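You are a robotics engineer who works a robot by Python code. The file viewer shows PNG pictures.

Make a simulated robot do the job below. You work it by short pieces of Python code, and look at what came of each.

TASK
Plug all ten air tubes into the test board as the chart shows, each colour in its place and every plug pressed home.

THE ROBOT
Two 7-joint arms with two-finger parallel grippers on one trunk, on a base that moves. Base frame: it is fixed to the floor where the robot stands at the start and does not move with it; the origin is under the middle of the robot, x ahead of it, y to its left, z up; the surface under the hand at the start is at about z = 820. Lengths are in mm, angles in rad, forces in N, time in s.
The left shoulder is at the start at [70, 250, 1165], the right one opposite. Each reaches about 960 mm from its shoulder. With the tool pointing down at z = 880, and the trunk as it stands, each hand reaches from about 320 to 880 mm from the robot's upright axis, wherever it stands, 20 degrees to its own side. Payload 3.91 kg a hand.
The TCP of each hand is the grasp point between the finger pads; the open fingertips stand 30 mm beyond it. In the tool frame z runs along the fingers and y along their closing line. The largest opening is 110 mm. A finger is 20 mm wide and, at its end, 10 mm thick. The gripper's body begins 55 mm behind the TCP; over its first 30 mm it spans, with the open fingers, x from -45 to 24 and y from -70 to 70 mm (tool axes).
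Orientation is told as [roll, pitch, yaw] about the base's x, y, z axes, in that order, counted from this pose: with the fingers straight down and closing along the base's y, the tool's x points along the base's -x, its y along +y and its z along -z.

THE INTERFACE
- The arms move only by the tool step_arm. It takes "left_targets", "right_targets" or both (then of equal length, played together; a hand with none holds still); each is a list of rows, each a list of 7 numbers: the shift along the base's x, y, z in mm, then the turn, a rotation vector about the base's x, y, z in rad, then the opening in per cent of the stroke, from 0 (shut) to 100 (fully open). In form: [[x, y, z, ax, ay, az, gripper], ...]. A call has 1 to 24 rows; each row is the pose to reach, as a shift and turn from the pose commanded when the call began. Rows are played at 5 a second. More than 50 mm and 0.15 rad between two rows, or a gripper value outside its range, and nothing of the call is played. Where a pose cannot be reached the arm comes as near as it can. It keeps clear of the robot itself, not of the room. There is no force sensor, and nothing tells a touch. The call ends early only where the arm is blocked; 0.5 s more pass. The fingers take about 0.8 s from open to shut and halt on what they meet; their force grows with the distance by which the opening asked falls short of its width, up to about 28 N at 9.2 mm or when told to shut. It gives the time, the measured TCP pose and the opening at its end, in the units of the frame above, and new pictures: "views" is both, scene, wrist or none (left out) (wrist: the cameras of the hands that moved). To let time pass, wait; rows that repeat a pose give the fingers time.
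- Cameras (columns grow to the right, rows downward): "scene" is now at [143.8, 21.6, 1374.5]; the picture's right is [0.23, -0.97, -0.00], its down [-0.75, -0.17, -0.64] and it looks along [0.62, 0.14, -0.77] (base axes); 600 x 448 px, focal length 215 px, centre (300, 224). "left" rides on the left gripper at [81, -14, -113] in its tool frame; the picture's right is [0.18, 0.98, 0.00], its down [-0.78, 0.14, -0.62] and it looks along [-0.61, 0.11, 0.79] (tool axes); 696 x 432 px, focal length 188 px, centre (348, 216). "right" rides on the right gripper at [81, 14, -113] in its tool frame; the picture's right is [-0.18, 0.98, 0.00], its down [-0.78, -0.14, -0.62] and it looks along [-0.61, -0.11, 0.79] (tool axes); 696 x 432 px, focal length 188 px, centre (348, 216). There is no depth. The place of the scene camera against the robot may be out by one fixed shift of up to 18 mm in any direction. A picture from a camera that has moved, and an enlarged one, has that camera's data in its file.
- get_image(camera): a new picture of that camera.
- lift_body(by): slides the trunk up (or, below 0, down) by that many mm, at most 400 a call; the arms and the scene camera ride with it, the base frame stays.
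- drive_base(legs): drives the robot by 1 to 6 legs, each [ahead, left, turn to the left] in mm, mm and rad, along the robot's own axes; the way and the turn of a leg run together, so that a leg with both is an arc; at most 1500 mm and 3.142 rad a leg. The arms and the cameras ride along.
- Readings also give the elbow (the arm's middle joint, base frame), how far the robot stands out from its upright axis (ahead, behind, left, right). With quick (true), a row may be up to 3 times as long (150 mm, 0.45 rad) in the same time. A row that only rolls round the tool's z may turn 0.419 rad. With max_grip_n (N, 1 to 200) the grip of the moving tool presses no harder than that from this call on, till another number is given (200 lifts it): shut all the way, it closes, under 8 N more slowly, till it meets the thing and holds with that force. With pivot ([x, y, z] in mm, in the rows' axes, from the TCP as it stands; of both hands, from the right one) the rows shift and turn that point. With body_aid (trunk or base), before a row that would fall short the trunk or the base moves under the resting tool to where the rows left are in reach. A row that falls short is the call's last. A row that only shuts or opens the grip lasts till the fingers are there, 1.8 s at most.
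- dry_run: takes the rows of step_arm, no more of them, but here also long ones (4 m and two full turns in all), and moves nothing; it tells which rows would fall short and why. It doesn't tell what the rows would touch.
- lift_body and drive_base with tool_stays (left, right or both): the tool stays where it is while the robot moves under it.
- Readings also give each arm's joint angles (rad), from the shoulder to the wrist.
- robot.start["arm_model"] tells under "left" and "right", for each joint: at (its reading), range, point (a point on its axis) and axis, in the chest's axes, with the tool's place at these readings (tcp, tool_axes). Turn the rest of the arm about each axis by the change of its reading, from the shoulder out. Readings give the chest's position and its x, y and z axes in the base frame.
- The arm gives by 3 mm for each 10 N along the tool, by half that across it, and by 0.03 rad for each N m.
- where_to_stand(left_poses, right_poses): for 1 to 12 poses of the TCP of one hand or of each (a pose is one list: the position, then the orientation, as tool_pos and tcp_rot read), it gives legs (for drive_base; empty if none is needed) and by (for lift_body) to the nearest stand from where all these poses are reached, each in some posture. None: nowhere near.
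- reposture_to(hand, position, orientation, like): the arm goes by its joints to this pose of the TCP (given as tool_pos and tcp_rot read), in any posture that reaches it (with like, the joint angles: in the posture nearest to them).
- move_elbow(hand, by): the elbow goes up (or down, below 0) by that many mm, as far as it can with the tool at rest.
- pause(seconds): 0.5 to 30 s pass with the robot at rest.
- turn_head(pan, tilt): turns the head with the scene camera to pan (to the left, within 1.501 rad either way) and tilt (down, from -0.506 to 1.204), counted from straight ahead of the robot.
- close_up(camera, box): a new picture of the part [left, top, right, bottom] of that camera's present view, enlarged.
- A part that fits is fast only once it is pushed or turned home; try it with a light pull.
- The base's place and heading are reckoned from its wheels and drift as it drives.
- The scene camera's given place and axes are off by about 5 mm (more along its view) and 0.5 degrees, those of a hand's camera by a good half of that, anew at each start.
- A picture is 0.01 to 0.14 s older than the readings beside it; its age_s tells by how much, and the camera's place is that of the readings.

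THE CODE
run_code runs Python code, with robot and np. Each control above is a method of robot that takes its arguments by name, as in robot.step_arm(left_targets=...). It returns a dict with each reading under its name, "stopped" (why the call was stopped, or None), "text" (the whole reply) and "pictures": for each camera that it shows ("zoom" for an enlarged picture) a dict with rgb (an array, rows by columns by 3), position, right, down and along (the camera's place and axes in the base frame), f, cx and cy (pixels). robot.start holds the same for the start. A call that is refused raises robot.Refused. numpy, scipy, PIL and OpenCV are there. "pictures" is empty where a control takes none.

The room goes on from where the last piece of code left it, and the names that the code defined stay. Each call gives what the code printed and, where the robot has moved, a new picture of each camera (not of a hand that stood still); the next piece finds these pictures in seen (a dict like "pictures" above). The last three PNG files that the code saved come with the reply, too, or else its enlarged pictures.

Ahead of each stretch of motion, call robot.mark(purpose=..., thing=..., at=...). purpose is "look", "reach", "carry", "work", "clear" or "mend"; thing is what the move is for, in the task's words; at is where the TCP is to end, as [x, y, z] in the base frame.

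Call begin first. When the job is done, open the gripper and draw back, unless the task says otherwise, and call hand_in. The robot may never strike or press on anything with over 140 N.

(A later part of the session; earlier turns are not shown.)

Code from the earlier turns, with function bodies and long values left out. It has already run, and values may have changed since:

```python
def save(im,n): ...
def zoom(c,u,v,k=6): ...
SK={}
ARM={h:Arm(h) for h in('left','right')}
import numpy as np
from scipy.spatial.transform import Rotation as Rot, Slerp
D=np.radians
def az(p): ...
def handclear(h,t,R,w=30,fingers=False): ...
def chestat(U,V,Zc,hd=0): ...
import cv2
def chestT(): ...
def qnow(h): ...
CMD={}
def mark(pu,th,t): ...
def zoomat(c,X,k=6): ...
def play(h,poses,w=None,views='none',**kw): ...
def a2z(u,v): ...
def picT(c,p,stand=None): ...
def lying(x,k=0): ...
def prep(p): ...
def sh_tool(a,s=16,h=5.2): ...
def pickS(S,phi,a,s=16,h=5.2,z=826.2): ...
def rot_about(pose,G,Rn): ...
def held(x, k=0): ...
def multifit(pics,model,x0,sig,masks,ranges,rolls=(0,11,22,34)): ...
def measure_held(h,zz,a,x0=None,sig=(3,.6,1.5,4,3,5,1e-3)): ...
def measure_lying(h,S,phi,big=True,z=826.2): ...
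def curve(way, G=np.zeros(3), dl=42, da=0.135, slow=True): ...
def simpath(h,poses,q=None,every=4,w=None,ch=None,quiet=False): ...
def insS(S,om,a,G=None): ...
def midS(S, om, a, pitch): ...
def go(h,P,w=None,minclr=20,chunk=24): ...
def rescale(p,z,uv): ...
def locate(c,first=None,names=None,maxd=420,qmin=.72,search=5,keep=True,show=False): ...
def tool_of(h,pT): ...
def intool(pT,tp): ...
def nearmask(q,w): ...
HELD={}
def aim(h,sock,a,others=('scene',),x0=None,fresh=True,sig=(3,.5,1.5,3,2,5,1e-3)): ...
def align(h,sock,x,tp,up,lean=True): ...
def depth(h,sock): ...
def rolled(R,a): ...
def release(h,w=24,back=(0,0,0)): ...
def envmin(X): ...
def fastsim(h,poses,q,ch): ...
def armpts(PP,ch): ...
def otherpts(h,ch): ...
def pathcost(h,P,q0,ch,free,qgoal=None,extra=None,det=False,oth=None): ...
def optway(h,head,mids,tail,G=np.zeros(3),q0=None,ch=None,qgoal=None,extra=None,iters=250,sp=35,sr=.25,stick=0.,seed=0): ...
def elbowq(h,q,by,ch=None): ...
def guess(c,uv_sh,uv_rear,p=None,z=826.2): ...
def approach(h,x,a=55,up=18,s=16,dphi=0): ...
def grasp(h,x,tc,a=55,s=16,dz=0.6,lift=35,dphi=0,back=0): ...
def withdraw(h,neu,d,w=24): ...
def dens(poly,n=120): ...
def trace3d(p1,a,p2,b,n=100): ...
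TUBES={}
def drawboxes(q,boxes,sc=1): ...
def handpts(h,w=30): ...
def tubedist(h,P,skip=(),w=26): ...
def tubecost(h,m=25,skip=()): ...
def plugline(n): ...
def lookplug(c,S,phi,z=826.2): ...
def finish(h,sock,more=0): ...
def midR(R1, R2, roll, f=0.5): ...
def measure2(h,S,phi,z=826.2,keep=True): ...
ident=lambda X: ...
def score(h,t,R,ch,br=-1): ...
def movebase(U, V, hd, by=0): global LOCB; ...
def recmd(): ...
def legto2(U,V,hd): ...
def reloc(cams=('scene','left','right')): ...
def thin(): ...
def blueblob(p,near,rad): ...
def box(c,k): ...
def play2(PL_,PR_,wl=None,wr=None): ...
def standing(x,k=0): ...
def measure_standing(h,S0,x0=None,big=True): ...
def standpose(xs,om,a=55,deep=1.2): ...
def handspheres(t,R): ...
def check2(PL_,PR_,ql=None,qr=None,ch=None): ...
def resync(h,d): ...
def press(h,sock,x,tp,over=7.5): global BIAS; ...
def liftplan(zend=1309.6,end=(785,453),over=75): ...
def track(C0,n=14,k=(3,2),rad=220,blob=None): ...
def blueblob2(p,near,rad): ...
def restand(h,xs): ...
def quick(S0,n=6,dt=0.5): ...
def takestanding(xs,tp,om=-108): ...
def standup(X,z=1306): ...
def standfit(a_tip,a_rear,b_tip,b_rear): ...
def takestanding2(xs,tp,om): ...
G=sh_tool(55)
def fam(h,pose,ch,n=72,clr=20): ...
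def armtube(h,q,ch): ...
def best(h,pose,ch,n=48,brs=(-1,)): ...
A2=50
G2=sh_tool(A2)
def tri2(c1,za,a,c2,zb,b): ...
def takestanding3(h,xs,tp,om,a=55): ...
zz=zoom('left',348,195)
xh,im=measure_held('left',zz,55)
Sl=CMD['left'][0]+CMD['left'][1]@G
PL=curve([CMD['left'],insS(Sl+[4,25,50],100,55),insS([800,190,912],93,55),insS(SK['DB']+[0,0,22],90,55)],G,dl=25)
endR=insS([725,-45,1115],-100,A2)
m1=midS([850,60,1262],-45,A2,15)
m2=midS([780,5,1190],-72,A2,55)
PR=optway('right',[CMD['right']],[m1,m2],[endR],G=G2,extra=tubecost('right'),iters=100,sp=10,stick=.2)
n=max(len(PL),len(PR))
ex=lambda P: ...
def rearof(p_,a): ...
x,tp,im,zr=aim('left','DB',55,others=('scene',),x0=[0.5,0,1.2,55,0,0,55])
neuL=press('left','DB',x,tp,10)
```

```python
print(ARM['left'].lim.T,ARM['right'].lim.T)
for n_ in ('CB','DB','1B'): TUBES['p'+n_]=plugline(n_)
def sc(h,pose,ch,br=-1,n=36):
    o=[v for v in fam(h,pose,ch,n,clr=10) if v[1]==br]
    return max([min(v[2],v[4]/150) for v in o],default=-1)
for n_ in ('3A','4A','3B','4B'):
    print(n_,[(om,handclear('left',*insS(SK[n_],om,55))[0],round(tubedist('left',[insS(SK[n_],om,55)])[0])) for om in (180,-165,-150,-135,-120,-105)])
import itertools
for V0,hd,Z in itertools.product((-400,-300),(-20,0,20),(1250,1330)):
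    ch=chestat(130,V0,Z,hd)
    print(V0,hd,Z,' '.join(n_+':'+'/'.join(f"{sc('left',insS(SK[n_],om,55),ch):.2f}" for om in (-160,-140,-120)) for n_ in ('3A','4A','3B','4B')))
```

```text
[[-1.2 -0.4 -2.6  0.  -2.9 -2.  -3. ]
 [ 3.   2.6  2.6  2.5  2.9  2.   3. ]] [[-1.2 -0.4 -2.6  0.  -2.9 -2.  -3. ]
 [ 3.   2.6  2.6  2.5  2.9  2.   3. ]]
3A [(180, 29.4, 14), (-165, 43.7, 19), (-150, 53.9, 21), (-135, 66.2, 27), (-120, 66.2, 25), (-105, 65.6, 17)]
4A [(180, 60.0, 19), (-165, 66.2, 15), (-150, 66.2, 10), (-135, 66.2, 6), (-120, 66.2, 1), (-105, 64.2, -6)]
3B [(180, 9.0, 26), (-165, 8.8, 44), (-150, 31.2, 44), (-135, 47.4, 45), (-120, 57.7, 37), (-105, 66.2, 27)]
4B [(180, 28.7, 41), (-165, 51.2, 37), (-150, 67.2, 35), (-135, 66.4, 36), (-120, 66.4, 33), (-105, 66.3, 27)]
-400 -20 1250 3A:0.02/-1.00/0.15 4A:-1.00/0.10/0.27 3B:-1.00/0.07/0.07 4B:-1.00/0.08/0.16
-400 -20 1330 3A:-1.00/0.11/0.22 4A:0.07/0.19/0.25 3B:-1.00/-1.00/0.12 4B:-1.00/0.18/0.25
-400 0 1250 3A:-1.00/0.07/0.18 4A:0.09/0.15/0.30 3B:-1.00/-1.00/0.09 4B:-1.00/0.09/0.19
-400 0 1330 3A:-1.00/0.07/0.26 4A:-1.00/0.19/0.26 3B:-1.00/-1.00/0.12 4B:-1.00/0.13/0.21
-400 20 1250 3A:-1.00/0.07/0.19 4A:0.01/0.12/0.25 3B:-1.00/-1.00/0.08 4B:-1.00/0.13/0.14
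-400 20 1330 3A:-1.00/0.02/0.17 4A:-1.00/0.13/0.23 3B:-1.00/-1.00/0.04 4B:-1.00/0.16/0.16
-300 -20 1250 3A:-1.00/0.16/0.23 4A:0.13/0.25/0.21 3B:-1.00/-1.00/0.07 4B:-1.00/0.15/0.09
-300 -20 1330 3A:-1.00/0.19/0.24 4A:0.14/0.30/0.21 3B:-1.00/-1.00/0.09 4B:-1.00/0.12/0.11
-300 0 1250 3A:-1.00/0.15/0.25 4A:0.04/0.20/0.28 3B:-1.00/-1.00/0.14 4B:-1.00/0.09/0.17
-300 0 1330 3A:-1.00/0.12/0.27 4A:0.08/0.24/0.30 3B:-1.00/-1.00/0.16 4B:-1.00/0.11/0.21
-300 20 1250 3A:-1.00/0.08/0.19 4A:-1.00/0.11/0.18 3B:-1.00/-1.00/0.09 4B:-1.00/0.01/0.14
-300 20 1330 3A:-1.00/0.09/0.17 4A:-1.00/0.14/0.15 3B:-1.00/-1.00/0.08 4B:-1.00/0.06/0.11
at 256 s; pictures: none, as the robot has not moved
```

```python
for V0,hd,Z in ((-250,0,1330),(-250,0,1400),(-200,-10,1360),(-330,0,1400)):
    ch=chestat(130,V0,Z,hd);print('==',V0,hd,Z)
    for om in (-150,-135,-120): print('L4A',om,best('left',insS(SK['4A'],om,55),ch,brs=(-1,1)))
    for om in (-70,-90,-110): print('RSA',om,best('right',insS(SK['SA'],om,55),ch))
```

```text
== -250 0 1330
L4A -150 br-1 sw[45,60] sw52 mg0.16 clr26 tube123 q[ 1.6   0.05 -2.4   1.76  0.94 -1.22  2.56] | br1 sw[45,60] sw52 mg0.16 clr26 tube123 q[ 1.6   0.05 -2.4   1.76 -2.2   1.22 -0.58]
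L4A -135 br-1 sw[38,75] sw60 mg0.28 clr44 tube128 q[ 1.53  0.06 -2.29  1.66  1.06 -1.37  2.63] | br1 sw[38,75] sw60 mg0.28 clr44 tube128 q[ 1.53  0.06 -2.29  1.66 -2.08  1.37 -0.51]
L4A -120 br-1 sw[38,82] sw68 mg0.29 clr51 tube125 q[ 1.45  0.07 -2.17  1.55  1.14 -1.51  2.71] | br1 sw[38,82] sw68 mg0.39 clr51 tube125 q[ 1.45  0.07 -2.17  1.55 -2.    1.51 -0.43]
RSA -70 br-1 sw[-180,172] sw90 mg0.84 clr136 tube243 q[ 1.18  0.43 -1.62  1.09  2.   -1.09 -1.49]
RSA -90 br-1 sw[-180,172] sw90 mg0.94 clr134 tube242 q[ 1.15  0.54 -1.62  1.29  1.84 -0.84 -1.05]
RSA -110 br-1 sw[-180,172] sw90 mg0.93 clr134 tube225 q[ 1.14  0.6  -1.64  1.46  1.5  -0.66 -0.45]
== -250 0 1400
L4A -150 br-1 sw[45,68] sw60 mg0.20 clr24 tube120 q[ 1.4   0.07 -2.36  1.62  0.8  -1.25  2.52] | br1 sw[45,68] sw60 mg0.20 clr24 tube120 q[ 1.4   0.07 -2.36  1.62 -2.34  1.25 -0.62]
L4A -135 br-1 sw[45,75] sw68 mg0.32 clr40 tube124 q[ 1.33  0.07 -2.25  1.52  0.91 -1.38  2.58] | br1 sw[45,75] sw68 mg0.32 clr40 tube124 q[ 1.33  0.07 -2.25  1.52 -2.23  1.38 -0.56]
L4A -120 br-1 sw[45,82] sw68 mg0.30 clr59 tube132 q[ 1.33  0.02 -2.23  1.4   1.08 -1.43  2.7 ] | br1 sw[45,82] sw68 mg0.34 clr59 tube132 q[ 1.33  0.02 -2.23  1.4  -2.06  1.43 -0.44]
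RSA -70 br-1 sw[-180,172] sw90 mg0.75 clr137 tube244 q[ 1.09  0.35 -1.62  0.9   2.02 -1.06 -1.63]
RSA -90 br-1 sw[-180,172] sw90 mg0.87 clr134 tube243 q[ 1.06  0.46 -1.63  1.13  1.89 -0.79 -1.19]
RSA -110 br-1 sw[-180,172] sw90 mg0.92 clr134 tube225 q[ 1.04  0.53 -1.64  1.31  1.55 -0.58 -0.58]
== -200 -10 1360
L4A -150 br-1 sw[45,68] sw60 mg0.23 clr32 tube118 q[ 1.48  0.16 -2.34  1.74  0.89 -1.33  2.62] | br1 sw[45,68] sw60 mg0.23 clr32 tube118 q[ 1.48  0.16 -2.34  1.74 -2.25  1.33 -0.52]
L4A -135 br-1 sw[45,82] sw68 mg0.31 clr51 tube122 q[ 1.4   0.17 -2.21  1.64  1.   -1.46  2.69] | br1 sw[45,82] sw68 mg0.35 clr51 tube122 q[ 1.4   0.17 -2.21  1.64 -2.15  1.46 -0.45]
L4A -120 br-1 sw[45,90] sw82 mg0.27 clr43 tube102 q[ 1.24  0.22 -1.97  1.53  0.98 -1.67  2.73] | br1 sw[45,90] sw75 mg0.42 clr57 tube119 q[ 1.32  0.18 -2.08  1.53 -2.07  1.59 -0.37]
RSA -70 br-1 sw[-180,172] sw98 mg0.58 clr137 tube244 q[ 1.12  0.18 -1.53  0.76  1.93 -1.24 -1.7 ]
RSA -90 br-1 sw[-180,172] sw98 mg0.73 clr134 tube243 q[ 1.09  0.32 -1.52  1.03  1.84 -0.98 -1.27]
RSA -110 br-1 sw[-180,172] sw98 mg0.81 clr135 tube225 q[ 1.06  0.41 -1.54  1.24  1.6  -0.76 -0.75]
== -330 0 1400
L4A -150 br-1 sw[52,60] sw60 mg0.20 clr22 tube120 q[ 1.4   0.28 -2.36  1.73  0.67 -1.23  2.49] | br1 sw[52,60] sw60 mg0.20 clr22 tube120 q[ 1.4   0.28 -2.36  1.73 -2.47  1.23 -0.66]
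L4A -135 br-1 sw[-158,75] sw68 mg0.33 clr37 tube125 q[ 1.33  0.27 -2.24  1.64  0.79 -1.37  2.55] | br1 sw[-158,75] sw68 mg0.33 clr37 tube125 q[ 1.33  0.27 -2.24  1.64 -2.35  1.37 -0.59]
L4A -120 br-1 sw[-158,82] sw68 mg0.31 clr58 tube132 q[ 1.33  0.22 -2.22  1.54  0.97 -1.42  2.69] | br1 sw[-158,82] sw68 mg0.35 clr58 tube132 q[ 1.33  0.22 -2.22  1.54 -2.18  1.42 -0.45]
RSA -70 br-1 sw[-180,172] sw98 mg0.60 clr137 tube244 q[ 1.06  0.2  -1.55  0.82  1.91 -1.06 -1.54]
RSA -90 br-1 sw[-180,172] sw98 mg0.72 clr134 tube243 q[ 1.03  0.32 -1.56  1.07  1.75 -0.81 -1.07]
RSA -110 br-1 sw[-180,172] sw98 mg0.78 clr134 tube225 q[ 1.    0.38 -1.58  1.25  1.38 -0.63 -0.43]
at 256 s; pictures: none, as the robot has not moved
```

```python
b3f=lookplug('scene',(902.7,332.9),0)[0]
for dp in (0,-5,-10):
    g=approach('left',b3f,55,0,16,dp);print(dp,handclear('left',*g),best('left',g,chestT()))
hovL=approach('left',b3f,55,22,16,-6);upL=(hovL[0]+[-15,0,70],hovL[1]);tL,RL=neuL
Rm=Slerp([0,1],Rot.from_matrix([RL,hovL[1]]))(.5).as_matrix();mid=(np.array([840,320,975.])-Rm@G,Rm)
PLw=optway('left',[(tL,RL),(tL+[0,40,50],RL)],[mid],[upL,hovL],G=G,extra=tubecost('left',skip=('pDB',)),iters=150,sp=12,stick=.1)
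print(tubedist('left',PLw).round(0))
PR=curve([CMD['right'],insS([650,-100,1050],-100,A2),insS([636,-103,950],-100,A2),insS(SK['2B']+[0,0,22],-100,A2)],G2,dl=32)
pathcost('right',PR,qnow('right'),chestT(),(PR[0][0],PR[-1][0]),det=True);print(tubedist('right',PR).round(0))
```

```text
scene sockets ['3A', '4A', '2B', '3B', '4B', 'SA', 'SB', 'VA', 'VB'] corr [ 0.66 -0.31  0.28 -0.04  0.59  0.17] res [0.1 0.1 0.2 0.1 0.2 0.3 0.2 0.1 0.1]
scene plug [904.57 334.59 826.2    2.55  -0.    23.05] [0.46]
0 (15.8, 'body:board') br-1 sw[45,165] sw68 mg0.47 clr64 tube93 q[ 1.27  0.29 -2.1   1.14  0.11 -0.62 -1.24]
-5 (18.4, 'body:board') br-1 sw[45,165] sw75 mg0.61 clr72 tube106 q[ 1.21  0.35 -1.96  1.14  0.07 -0.53 -1.4 ]
-10 (21.7, 'body:table') br-1 sw[45,172] sw75 mg0.62 clr80 tube119 q[ 1.2   0.37 -1.95  1.13  0.05 -0.44 -1.44]
rows 21 cost 5.31 margin 0.49(j3) arm 88 hand 10 self 245 other 290 step 0.14 min|q6| 0.54 err 0.003 qend [ 1.29  0.35 -2.05  1.2   0.1  -0.54 -1.34] elbow [ 477.  527. 1196.]
  vias [array([839., 318., 963.])]
[ -5.  13.  33.  48.  61.  73.  84.  95. 106. 115. 123. 128. 130. 125. 119. 109.  95.  85.  74.  69.  69.]
rows 11 cost 4.21 margin 0.33(j4) arm 79 hand 14 self 321 other 999 step 0.07 min|q6| 0.44 err 0.003 qend [ 1.12  1.3  -1.79  2.03  1.64 -0.44 -0.72] elbow [ 441. -505. 1253.]
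[118. 111.  98.  76.  54.  32.  22.  33.  25.  18.  17.]
at 256 s; pictures: 1111_zoom.png, 1112_zoom.png, 1113_zoom.png
```

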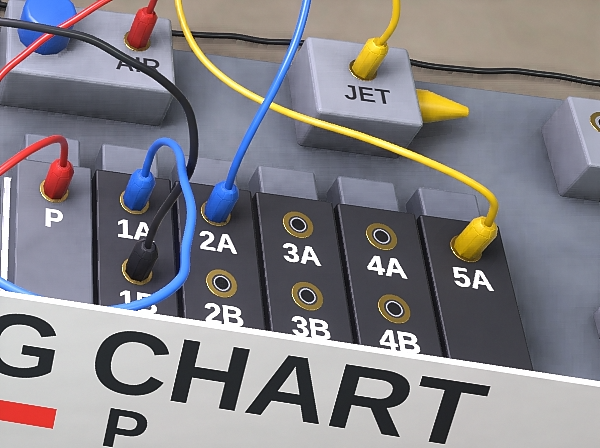

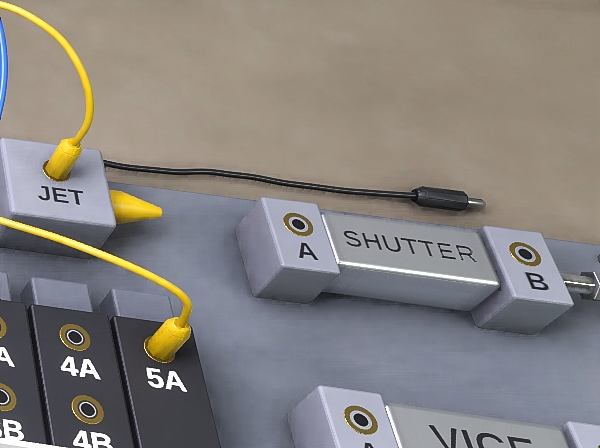

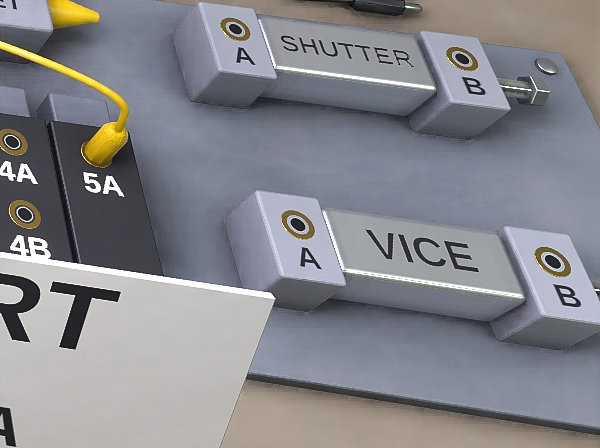

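```python
mark('clear','black tube in DRAWER B',hovL[0])
play('left',[(tL,RL),(tL,RL)]+PLw,[0,24]+[24]*len(PLw))
mark('carry','black tube to 2B',PR[-1][0])
go('right',PR)
x,tp,im,zr=aim('right','2B',A2,others=('scene',));save(im,'f_right.png');save(zr['rgb'],'o_right.png')
```

```text
t=261.1 left at [869.  335.  868.8] err [-0.7  0.   0.4] 0.002 w 23.7 q [ 1.28  0.35 -2.04  1.2   0.09 -0.55 -1.34] elb [ 472.  529. 1198.] 
t=263.9 right at [ 630.6 -113.5  920.3] err [-0.9  0.4  0.7] 0.006 w 11.8 q [ 1.12  1.3  -1.8   2.03  1.62 -0.43 -0.7 ] elb [ 437. -504. 1257.] 
   predicted [ 1.15  1.29 -1.83  2.02  1.65 -0.42 -0.73]
right sockets ['3A', '4A', '2B', '4B'] corr [ 0.52  0.06 -0.61 -0.95  0.76  0.73] res [0.  0.1 0.2 0.2]
scene sockets ['VB'] corr [ 0.1  -0.07 -0.07  0.18  0.72 -0.39] res [0.]
held [-0.1   0.02  1.35 50.34  0.47 25.1  50.  ] [0.08 0.22] 0.79
tip-socket [-0.39  0.42  7.71] lean deg [-0.47  0.39] true-cmd [-0.12  1.69 -0.57] [-0.56  1.11 -6.61]
at 264 s; pictures: scene, right, left, f_right.png, o_right.png
```

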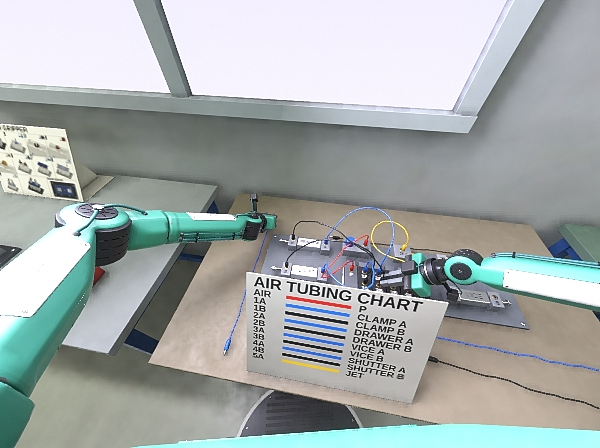

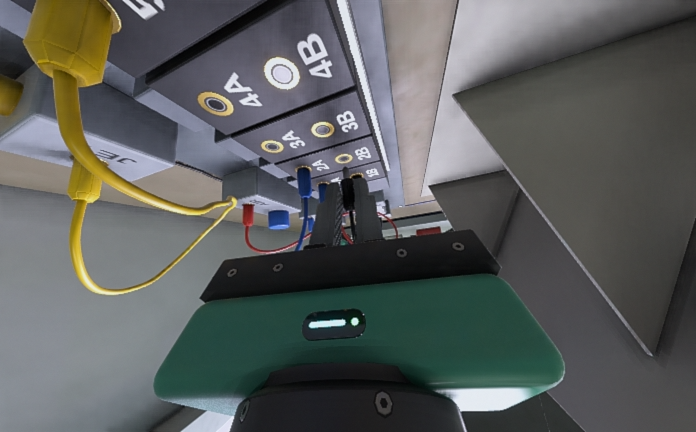

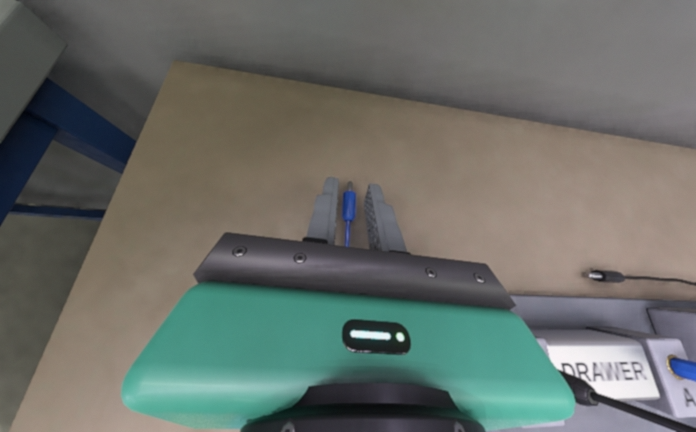

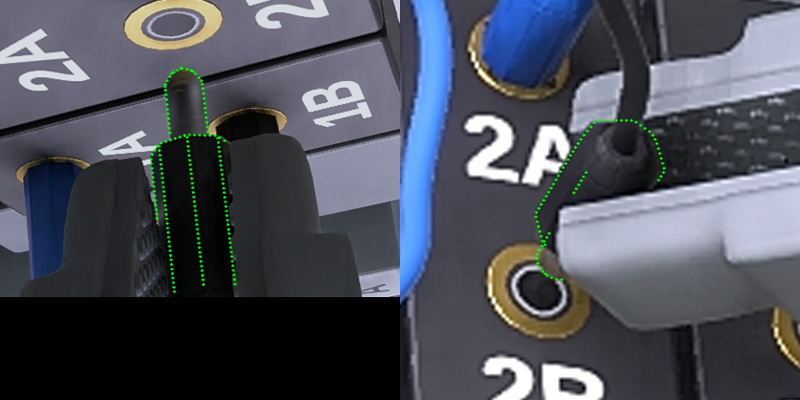

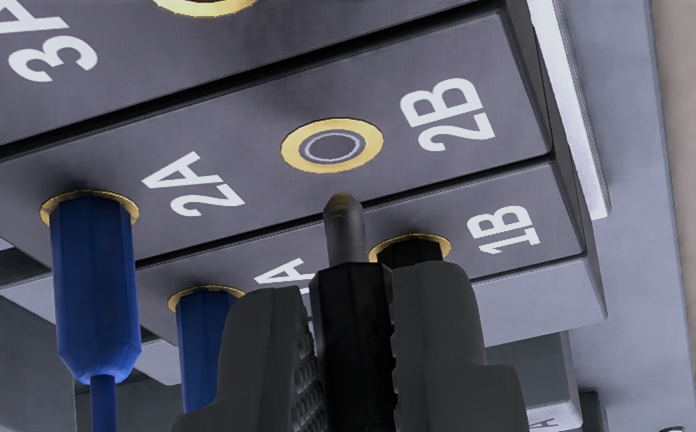

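```python
mark('work','press black plug into 2B',CMD['right'][0]-[0,0,22])
neu=press('right','2B',x,tp,8.5)
```

```text
t=265.6 right at [ 631.  -113.2  897.3] err [-0.6  0.9  7.6] 0.012 w 11.5 q [ 1.07  1.27 -1.8   1.98  1.65 -0.38 -0.76] elb [ 443. -501. 1245.] 
right sockets ['3A', '4A', '3B', '4B'] corr [ 0.33  1.12  0.35 -0.94  0.39 -0.55] res [0.1 0.1 0.1 0.1]
  shoulder-socket (by hand pose) [ 0.23 -0.31 -0.28] true-cmd [0.03 1.   7.39]
t=266.2 right at [ 631.3 -112.7  897.5] err [-0.3  1.4 -1.9] 0.005 w 11.5 q [ 1.08  1.28 -1.8   1.99  1.62 -0.39 -0.73] elb [ 443. -501. 1245.] 
right sockets ['3A', '4A', '3B', '4B'] corr [ 0.13 -0.93 -0.31 -2.47  1.2  -0.24] res [0.6 0.4 0.4 0.7]
  shoulder-socket (by hand pose) [ 0.22 -0.33 -0.35] true-cmd [ 0.15  1.27 -2.25]
pull moved it -0.07
at 266 s; pictures: scene, right, g.png
```

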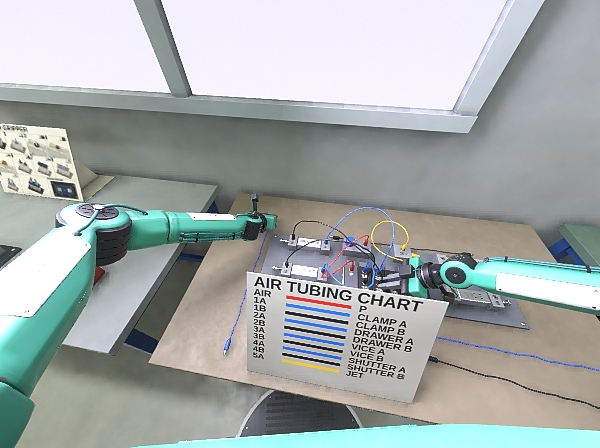

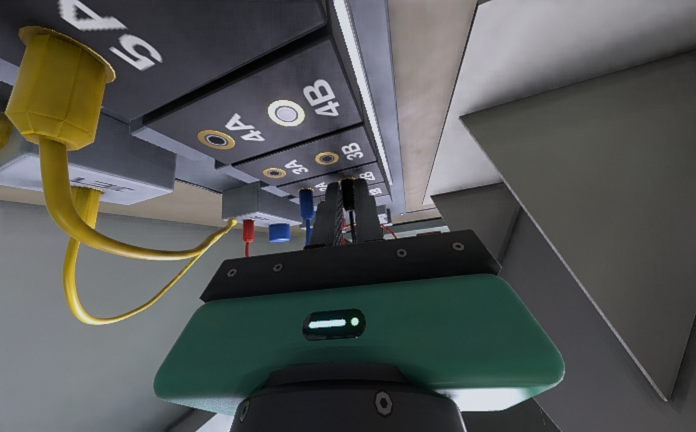

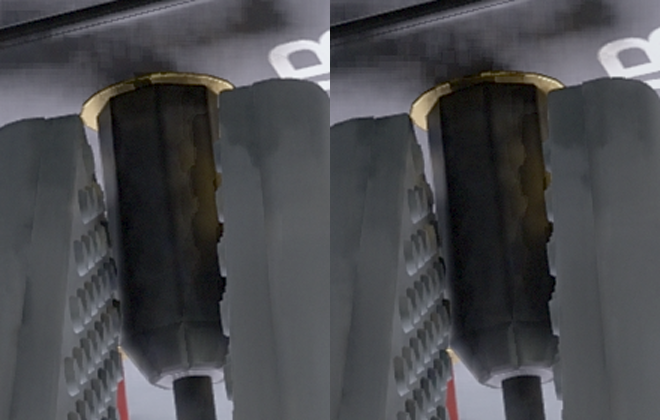

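```python
t,R=neu
endR=insS([655,-150,1080],-100,55)
Pw=curve([(t,R),(t+[-6,-45,40],R),(t+[0,-65,110],R),endR],G)
print(tubedist('right',Pw).round(0));pathcost('right',Pw,qnow('right'),chestT(),(t,Pw[-1][0]),det=True)
mark('clear','black tube in 2B',Pw[-1][0])
play('right',[(t,R),(t,R)]+Pw,[0,24]+[24]*len(Pw))
xb,tp,zz=measure2('left',b3f,b3f[3])
mark('reach','blue tube for 4A and SHUTTER A',approach('left',xb,55,0,16,-4)[0])
o=grasp('left',xb,tp[0],a=55,dz=0.7,dphi=-4)
ps=zoomat('scene',[690,60,950],2.6);pr=robot.get_image(camera='right')['pictures']['right'];save(cv2.resize(ps['rgb'],None,fx=2,fy=2,interpolation=cv2.INTER_CUBIC),'a.png');save(cv2.resize(pr['rgb'],None,fx=2,fy=2,interpolation=cv2.INTER_CUBIC),'b.png')
```

```text
[ 24.  43.  59.  66.  77.  95. 107. 114.]
rows 8 cost 3.48 margin 0.36(j4) arm 87 hand 2 self 321 other 999 step 0.11 min|q6| 0.42 err 0.003 qend [ 1.39  1.53 -1.51  2.15  1.87 -0.97 -0.68] elbow [ 373. -539. 1307.]
t=268.8 right at [ 650.7 -170.5 1115.6] err [-0.8 -0.6  0.8] 0.004 w 24.3 q [ 1.31  1.54 -1.43  2.16  1.86 -0.97 -0.68] elb [ 369. -540. 1310.] 
left sockets [] corr [0. 0. 0. 0. 0. 0.] res 
plug [901.81 333.07 826.2   -0.14  -0.08  15.96] [0.09] 0.51 free z 826.8 true-cmd [-0.8  0.8 -0.7]
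t=270.3 left at [869.  332.9 846.9] err [ 1.3 -0.7 -0.2] 0.005 w 11.5 q [ 1.24  0.34 -2.03  1.15  0.05 -0.51 -1.33] elb [ 473.  520. 1180.] 
held [-1.3  -0.12  0.28 56.34  0.73 24.86 55.  ] [0.08] 0.57
at 270 s; pictures: scene, right, left, fit.png, a.png, b.png
```

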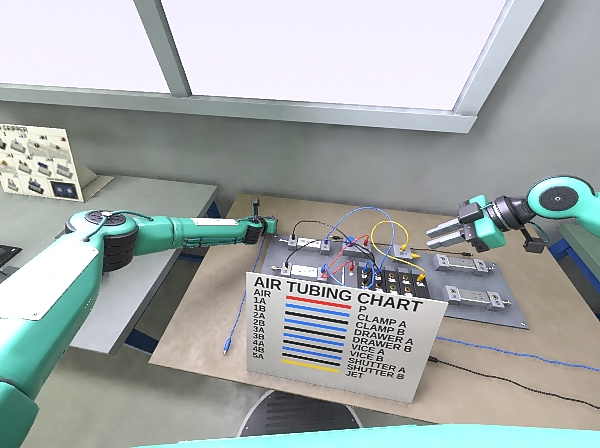

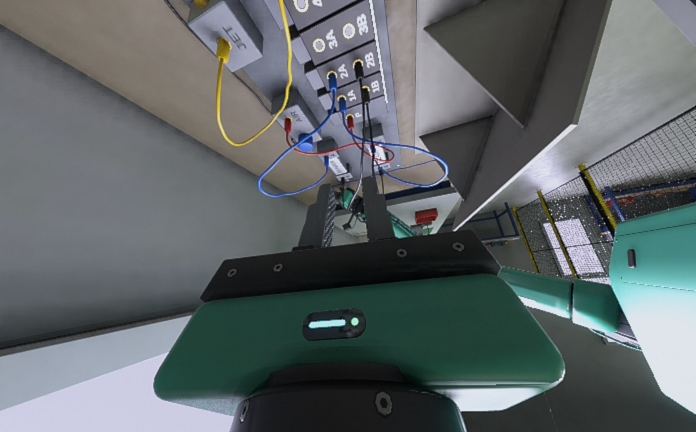

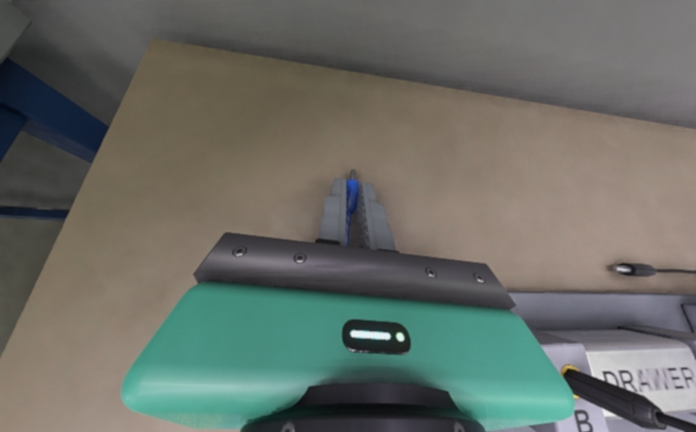

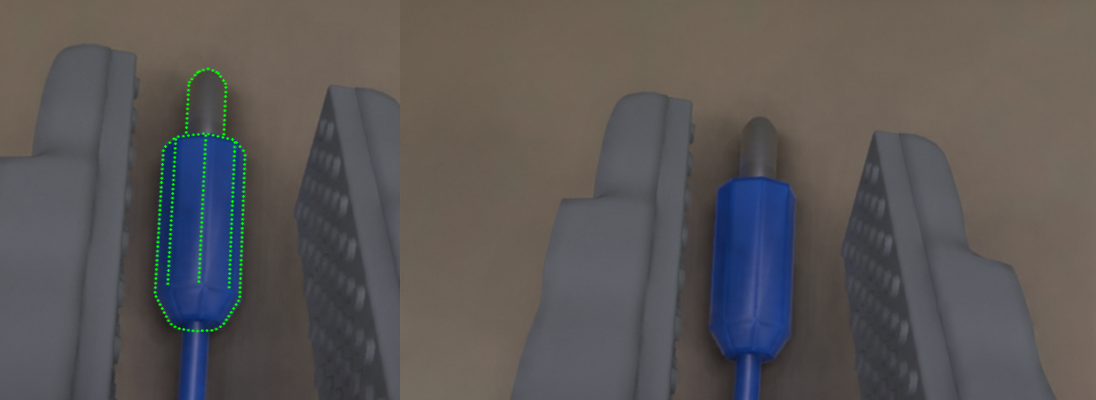

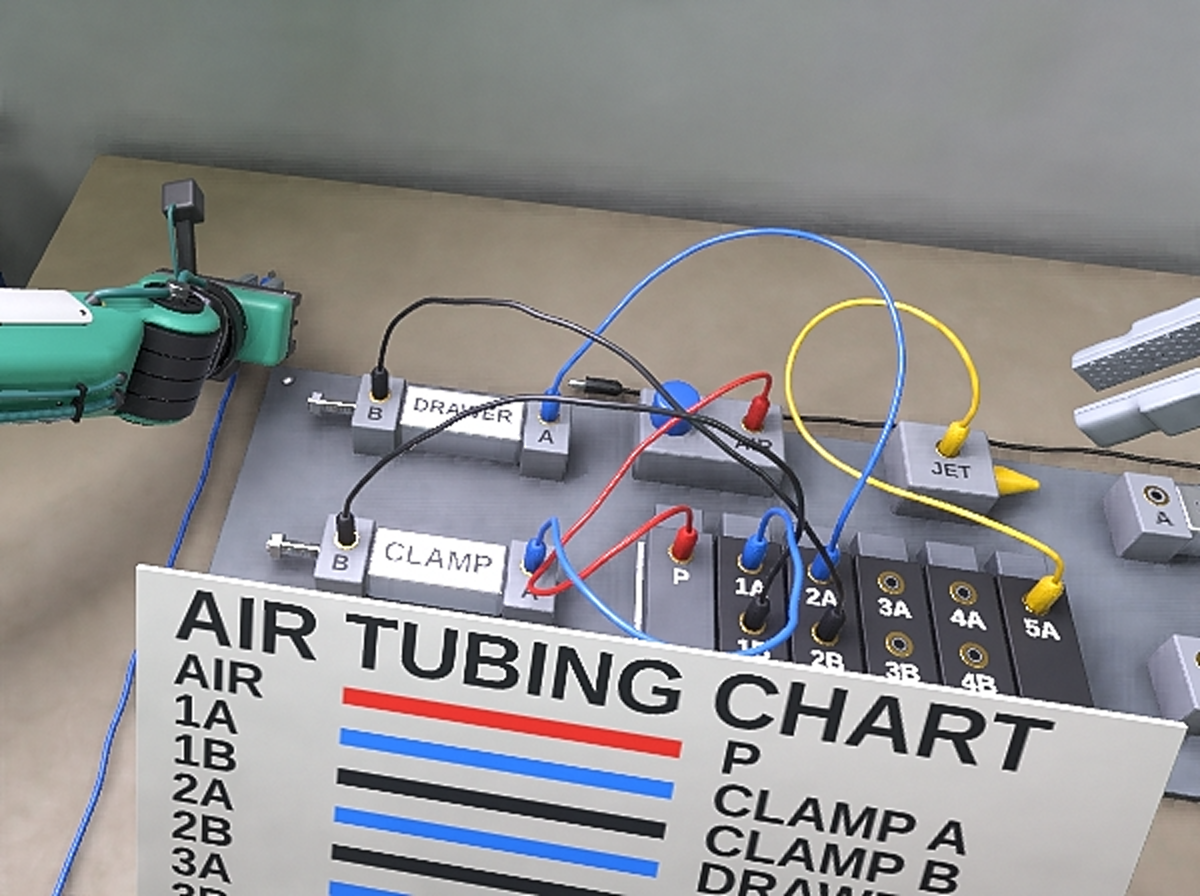

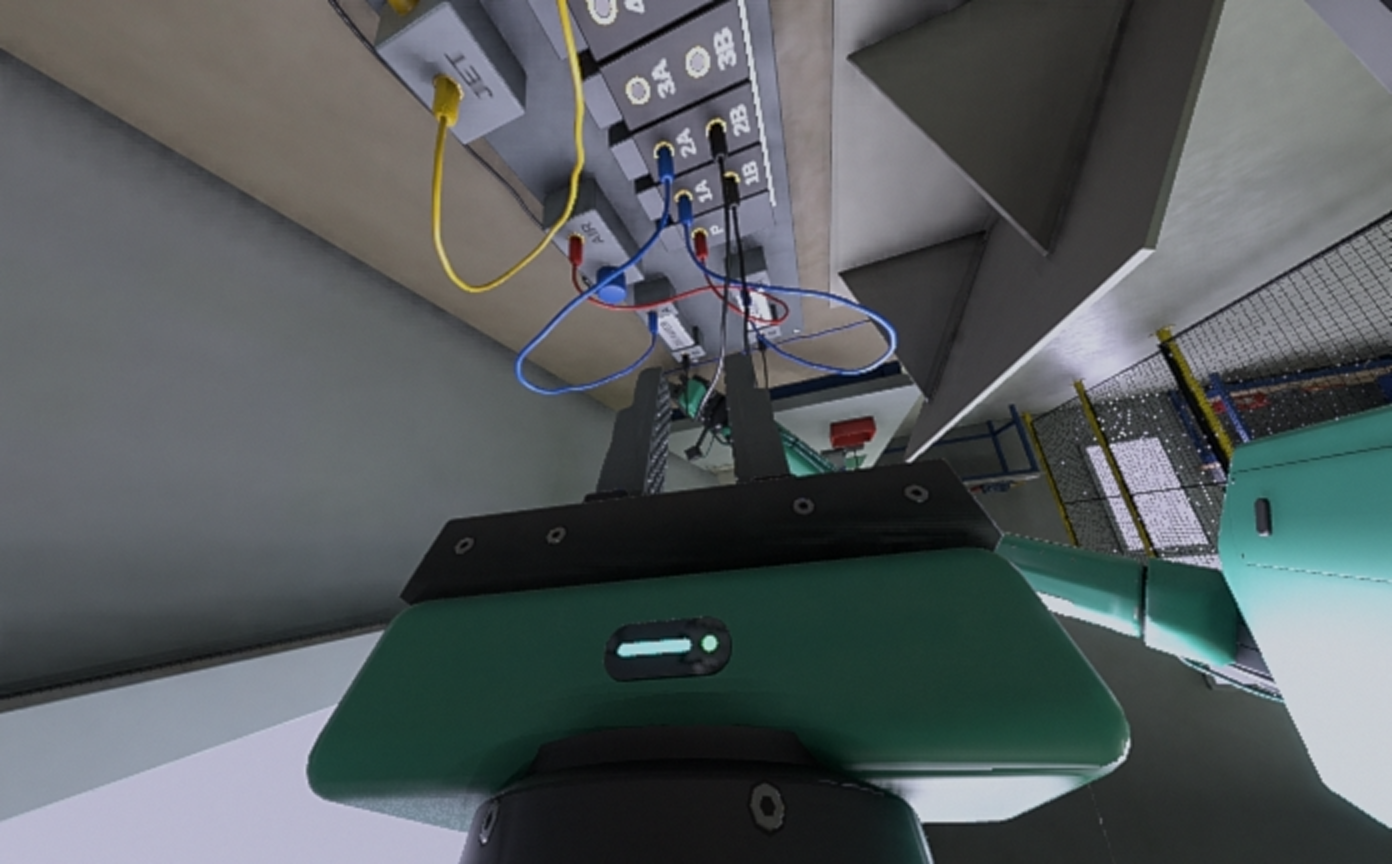

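```python
def onplane(c,z_,uvs,A,B,k=2):
    p=picT(c,z_);n=np.cross(B-A,[0,0,1.]);out=[]
    for u_,v_ in uvs:
        d=p['along']+p['right']*(u_/k-p['cx'])/p['f']+p['down']*(v_/k-p['cy'])/p['f'];out.append(p['position']+d*((A-p['position'])@n)/(d@n))
    return np.array(out)
def dens(X,step=14):
    c=np.r_[0,np.cumsum(np.linalg.norm(np.diff(X,axis=0),axis=1))];s=np.linspace(0,c[-1],int(c[-1]/step)+2);return np.stack([np.interp(s,c,X[:,i]) for i in range(3)],1),c[-1]
k3=onplane('scene',ps,[(347,510),(365,480),(410,445),(470,410),(530,398),(600,402),(680,413),(750,440),(795,480),(800,520),(780,565),(765,595)],SK['CB'],SK['1B'])
k2=onplane('scene',ps,[(380,370),(388,330),(420,302),(500,302),(570,325),(640,370),(700,420),(770,480),(815,540),(838,590)],SK['DB'],SK['2B'])
TUBES['k3'],L3=dens(k3);TUBES['k2'],L2=dens(k2);TUBES['p2B']=plugline('2B');print(k3.round(0).tolist(),L3);print(k2.round(0).tolist(),L2)
s1=midS([870,545,1238],45,55,-8)
PL=optway('left',[CMD['left']],[midS([895,400,960],10,55,-2),midS([890,490,1120],30,55,-5)],[s1],G=G,iters=80,sp=10,stick=.2)
for X_ in ((715,385),(715,420)):
  for om in (-90,-100,-110,-125):
    g=insS([*X_,833],om,55);print(X_,om,handclear('right',*g),tubedist('right',[g]).round(0),best('right',g,chestT()))
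```

```text
[[652.0, 211.0, 901.0], [651.0, 198.0, 940.0], [649.0, 170.0, 986.0], [647.0, 137.0, 1029.0], [645.0, 106.0, 1049.0], [643.0, 71.0, 1056.0], [640.0, 31.0, 1059.0], [638.0, -6.0, 1047.0], [636.0, -35.0, 1020.0], [635.0, -46.0, 985.0], [635.0, -47.0, 936.0], [635.0, -47.0, 899.0]] 462.656167476057
[[772.0, 212.0, 893.0], [769.0, 205.0, 942.0], [759.0, 182.0, 986.0], [735.0, 130.0, 1020.0], [717.0, 88.0, 1029.0], [698.0, 47.0, 1019.0], [681.0, 10.0, 1002.0], [662.0, -33.0, 980.0], [648.0, -65.0, 948.0], [638.0, -86.0, 913.0]] 444.6240596217248
rows 13 cost 6.35 margin 0.53(j3) arm 87 hand 9 self 244 other 360 step 0.09 min|q6| 0.54 err 0.003 qend [ 1.85  0.6  -1.93  1.53  0.69 -1.37 -1.46] elbow [ 423.  606. 1404.]
  vias [array([895., 400., 960.]), array([ 890.,  490., 1120.])]
(715, 385) -90 (38.8, 'cam:clamp') [33.] br-1 sw[45,90] sw68 mg0.36 clr79 tube23 q[ 1.37 -0.04 -2.13  1.05  2.   -0.42 -0.5 ]
(715, 385) -100 (36.2, 'cam:clamp') [1.] br-1 sw[38,90] sw68 mg0.37 clr74 tube19 q[ 1.38 -0.03 -2.13  1.12  1.6  -0.38  0.03]
(715, 385) -110 (33.6, 'cam:clamp') [1.] br-1 sw[38,90] sw68 mg0.36 clr65 tube19 q[ 1.38 -0.04 -2.14  1.18  1.23 -0.41  0.56]
(715, 385) -125 (43.5, 'cam:clamp') [46.] br-1 sw[38,90] sw68 mg0.32 clr48 tube28 q[ 1.39 -0.08 -2.16  1.22  0.92 -0.55  1.11]
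(715, 420) -90 (46.9, 'cam:clamp') [39.] br-1 sw[45,90] sw75 mg0.30 clr57 tube22 q[ 1.3  -0.11 -2.02  0.92  1.92 -0.51 -0.52]
(715, 420) -100 (43.0, 'cam:clamp') [28.] br-1 sw[45,90] sw75 mg0.31 clr58 tube21 q[ 1.3  -0.09 -2.03  1.    1.6  -0.46 -0.05]
(715, 420) -110 (43.3, 'cam:rodc') [31.] br-1 sw[38,90] sw75 mg0.30 clr52 tube24 q[ 1.31 -0.1  -2.04  1.06  1.27 -0.48  0.42]
(715, 420) -125 (48.4, 'cam:rodc') [69.] br-1 sw[38,90] sw75 mg0.27 clr38 tube33 q[ 1.31 -0.13 -2.05  1.1   0.96 -0.6   0.96]
at 270 s; pictures: none, as the robot has not moved
```

```python
wR=insS([705,255,1110],-92,55)
PR=curve([CMD['right'],insS([680,40,1150],-96,55),wR],G,dl=38);check2(PL,PR)
print(tubedist('right',PR).round(0))
mark('carry','blue tube: lift one end so that the right hand can take the other',s1[0])
play2(PL,PR)
z1=zoomat('scene',[700,400,840]);z2=zoomat('right',[700,400,840],5);save(z1['rgb'],'a.png');save(z2['rgb'],'b.png')
```

```text
left rows 14 cost 6.43 margin 0.53(j3) arm 87 hand 19 self 244 other 999 step 0.09 min|q6| 0.54 err 0.003 qend [ 1.85  0.6  -1.93  1.53  0.69 -1.37 -1.46] elbow [ 423.  606. 1404.]
right rows 14 cost 6.25 margin 0.35(j4) arm 131 hand 81 self 268 other 999 step 0.10 min|q6| 0.99 err 0.003 qend [ 1.46  0.47 -1.46  1.73  1.53 -1.03 -0.08] elbow [ 641. -239. 1276.]
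arms apart 134 span [591 574 552 528 503 477 450 425 400 378 358 341 330 322] tubes 73.0 82.0
[108. 102.  94.  87.  84.  82.  84.  86.  91. 100. 112. 124. 118. 115.]
t=274.3 left at [ 842.5  518.1 1254.1] err [-1.1 -0.5  0.9] 0.007 w 11.5 q [ 1.86  0.6  -1.93  1.55  0.69 -1.39 -1.46] elb [ 421.  607. 1406.]
t=274.3 right at [ 704.1  235.1 1145.6] err [-0.2  0.3  0.8] 0.007 w 24.3 q [ 1.54  0.48 -1.55  1.75  1.57 -0.97 -0.06] elb [ 642. -242. 1303.]
at 275 s; pictures: scene, right, left, a.png, b.png
```

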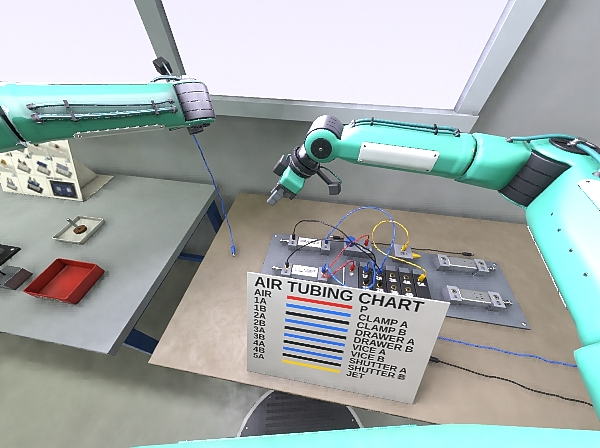

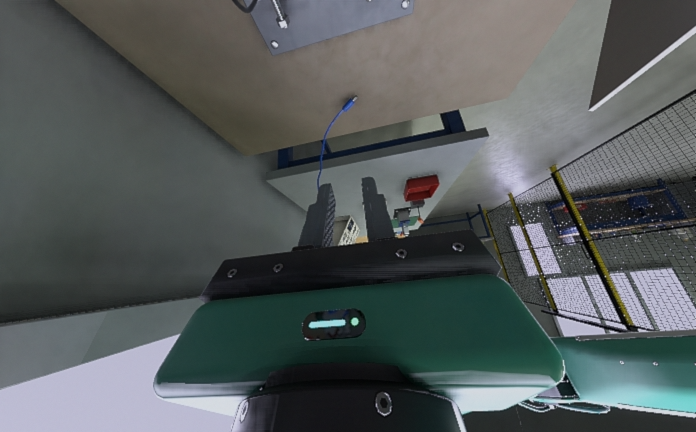

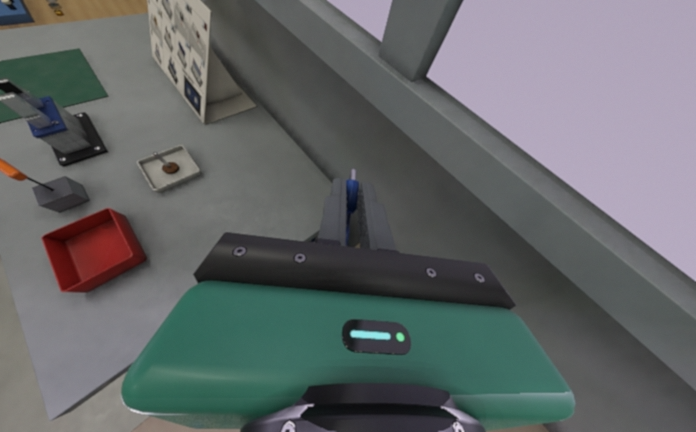

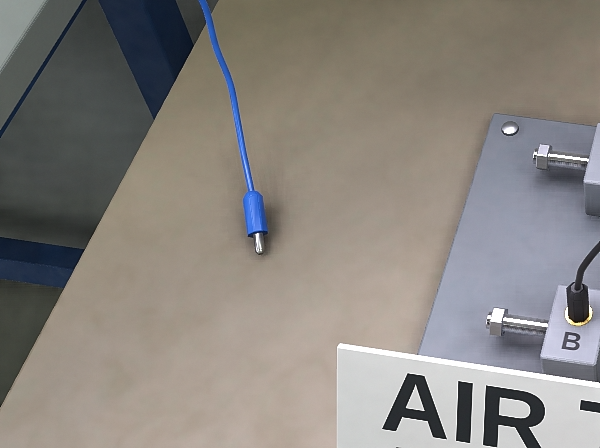

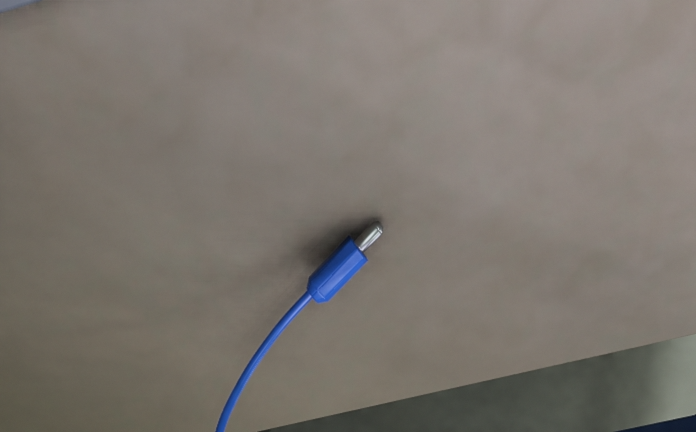

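```python
tip=tri2('scene',z1,(260,253),'right',z2,(382,224));rear=tri2('scene',z1,(251,191),'right',z2,(311,293));print(tip,rear)
X=np.r_[tip[0][:2]+[15,4],0]
PL=standup(X);wR=insS(X+85*az(-95)+[0,0,965],-97,55)
PR=curve([CMD['right'],wR],G,dl=30);check2(PL,PR);print(tubedist('right',PR).round(0),armtube('right',simpath('right',PR,quiet=True)[0],chestT()))
```

```text
(array([687.3, 425.8, 819.5]), np.float64(1.154878539458608)) (array([724.3, 443. , 830.1]), np.float64(2.377460213732989))
left rows 12 cost 2.68 margin 0.25(j6) arm 226 hand 111 self 273 other 999 step 0.06 min|q6| 1.41 err 0.003 qend [ 2.    0.63 -1.87  1.89  0.79 -1.76 -1.32] elbow [ 399.  613. 1447.]
right rows 12 cost 2.93 margin 0.63(j2) arm 91 hand 72 self 232 other 999 step 0.05 min|q6| 0.79 err 0.003 qend [ 1.35  0.23 -1.69  1.51  1.3  -0.79  0.1 ] elbow [ 641. -145. 1224.]
arms apart 115 span [313 302 293 292 297 309 318 326 328 330 331 332] tubes 344.0 30.0
[105.  89.  68.  52.  40.  32.  30.  30.] 77.65404380301183
at 275 s; pictures: none, as the robot has not moved
```

```python
wR=insS(X+65*az(-92)+[0,0,955],-92,55);PR=curve([CMD['right'],wR],G,dl=30);print(tubedist('right',PR).round(0))
mark('carry','blue tube: stand the free plug on its tip',PL[-1][0])
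play2(PL,PR)
z1=zoomat('scene',X+[0,0,850]);z2=zoomat('right',X+[0,0,850],4);save(z1['rgb'],'a.png');save(z2['rgb'],'b.png')
```

```text
[106.  92.  75.  61.  50.  43.  41.  40.  40.]
t=277.3 left at [ 732.   452.3 1321. ] err [1.  0.4 1.2] 0.006 w 11.5 q [ 2.    0.63 -1.86  1.91  0.8  -1.77 -1.32] elb [ 399.  616. 1450.]
t=277.3 right at [699.3 345.8 990.8] err [-0.   1.1  1. ] 0.008 w 24.3 q [ 1.32  0.19 -1.66  1.42  1.38 -0.79 -0.07] elb [ 638. -129. 1214.]
at 278 s; pictures: scene, right, left, a.png, b.png
```

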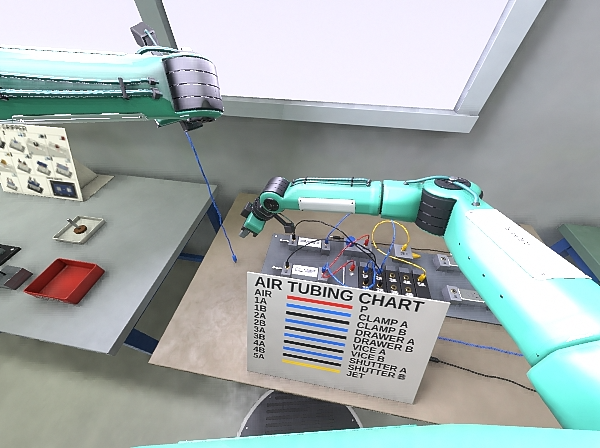

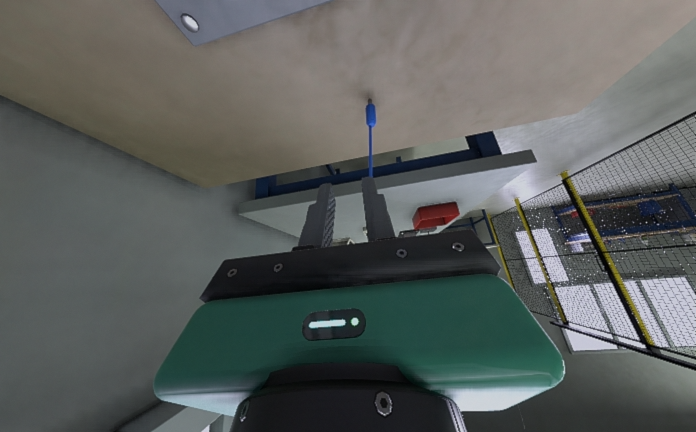

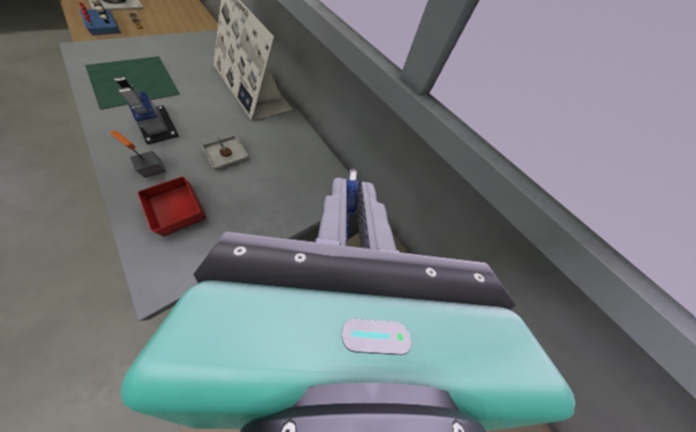

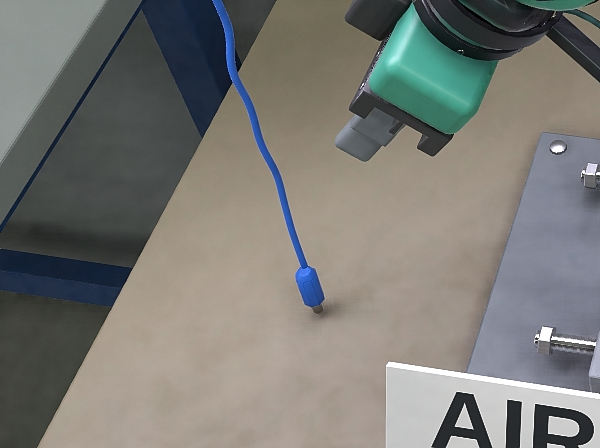

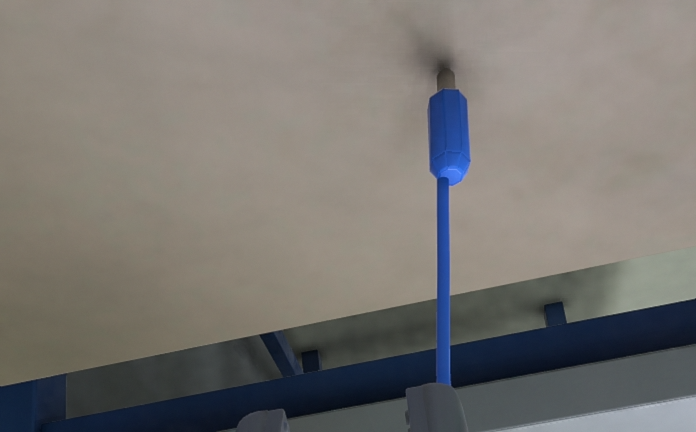

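```python
sh=tri2('scene',z1,(315,302),'right',z2,(447,96));rear=tri2('scene',z1,(305,271),'right',z2,(451,177));print(sh,rear)
u=sh[0]-rear[0];u/=np.linalg.norm(u);x0=np.r_[sh[0],np.degrees(np.arctan(u[:2]/-u[2])),10]
xs,tp=measure_standing('right',sh[0],x0,False)
for om in (-85,-92,-100,-115,-125):
    g=standpose(xs,om)[:2];print(om,best('right',g,chestT()),handclear('right',*g,w=24),tubedist('right',[g]))
```

```text
(array([663.2, 410.9, 828. ]), np.float64(0.8262942260300192)) (array([666.1, 411.1, 859. ]), np.float64(1.8651293043758925))
scene sockets ['3A', '4A', '3B', '4B', 'SA', 'VA'] corr [ 0.53 -0.36  0.23  0.14  0.71  0.21] res [0.1 0.1 0.2 0.2 0.5 0.2]
right sockets [] corr [0. 0. 0. 0. 0. 0.] res 
standing [664.14 408.24 836.6   -4.19   9.21  27.79] [0.37 0.16] 0.29 true-cmd [ 0.2  0.9 -0.4]
-85 br-1 sw[45,82] sw68 mg0.38 clr66 tube2 q[ 1.35 -0.02 -2.15  1.13  2.4  -0.29 -0.9 ] (16.1, 'cam:clamp') [2.6]
-92 br-1 sw[45,82] sw60 mg0.30 clr65 tube9 q[ 1.42 -0.06 -2.26  1.19  2.41 -0.15 -0.7 ] (15.0, 'cam:clamp') [-6.1]
-100 br-1 sw[45,90] sw60 mg0.30 clr56 tube10 q[ 1.43 -0.06 -2.27  1.24  1.45 -0.12  0.39] (17.4, 'cam:clamp') [13.]
-115 br-1 sw[45,90] sw68 mg0.36 clr37 tube14 q[ 1.38 -0.04 -2.17  1.31  0.75 -0.34  1.22] (41.7, 'cam:clamp') [27.8]
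-125 br-1 sw[45,82] sw68 mg0.33 clr24 tube27 q[ 1.39 -0.07 -2.18  1.33  0.65 -0.47  1.48] (49.8, 'body:rodc') [50.8]
at 278 s; pictures: fit.png
```

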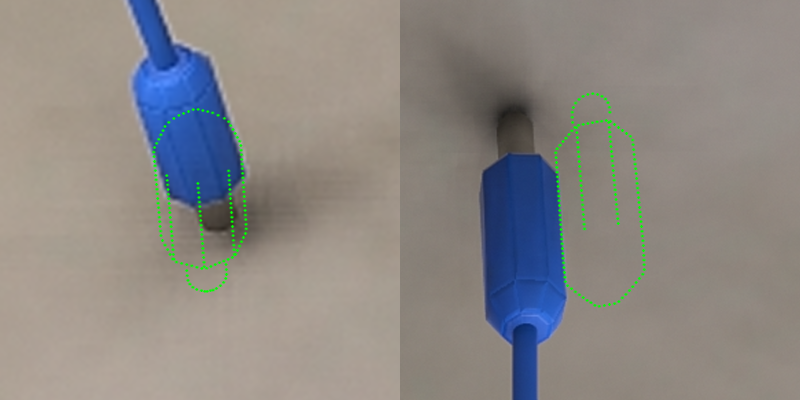

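```python
import time
def blob(z_):
    a=z_['rgb'].astype(int);m=((a[...,2]-a[...,0]>60)&(a[...,2]>120)).astype(np.uint8);m=cv2.morphologyEx(m,cv2.MORPH_OPEN,np.ones((15,15),np.uint8));ys,xs_=np.nonzero(m);return (round(xs_.mean(),1),round(ys.mean(),1)) if len(ys) else None
ims=[]
for i in range(8):
    z_=zoomat('right',[675,412,840],4);print(blob(z_));ims.append(z_['rgb'][100:330,250:450])
save(np.hstack(ims[:6]),'a.png')
```

```text
(np.float64(348.9), np.float64(245.5))
(np.float64(349.0), np.float64(247.1))
(np.float64(348.0), np.float64(239.5))
(np.float64(349.1), np.float64(245.1))
(np.float64(347.1), np.float64(237.0))
(np.float64(349.1), np.float64(246.0))
(np.float64(347.9), np.float64(240.8))
(np.float64(347.8), np.float64(240.7))
at 278 s; pictures: a.png
```

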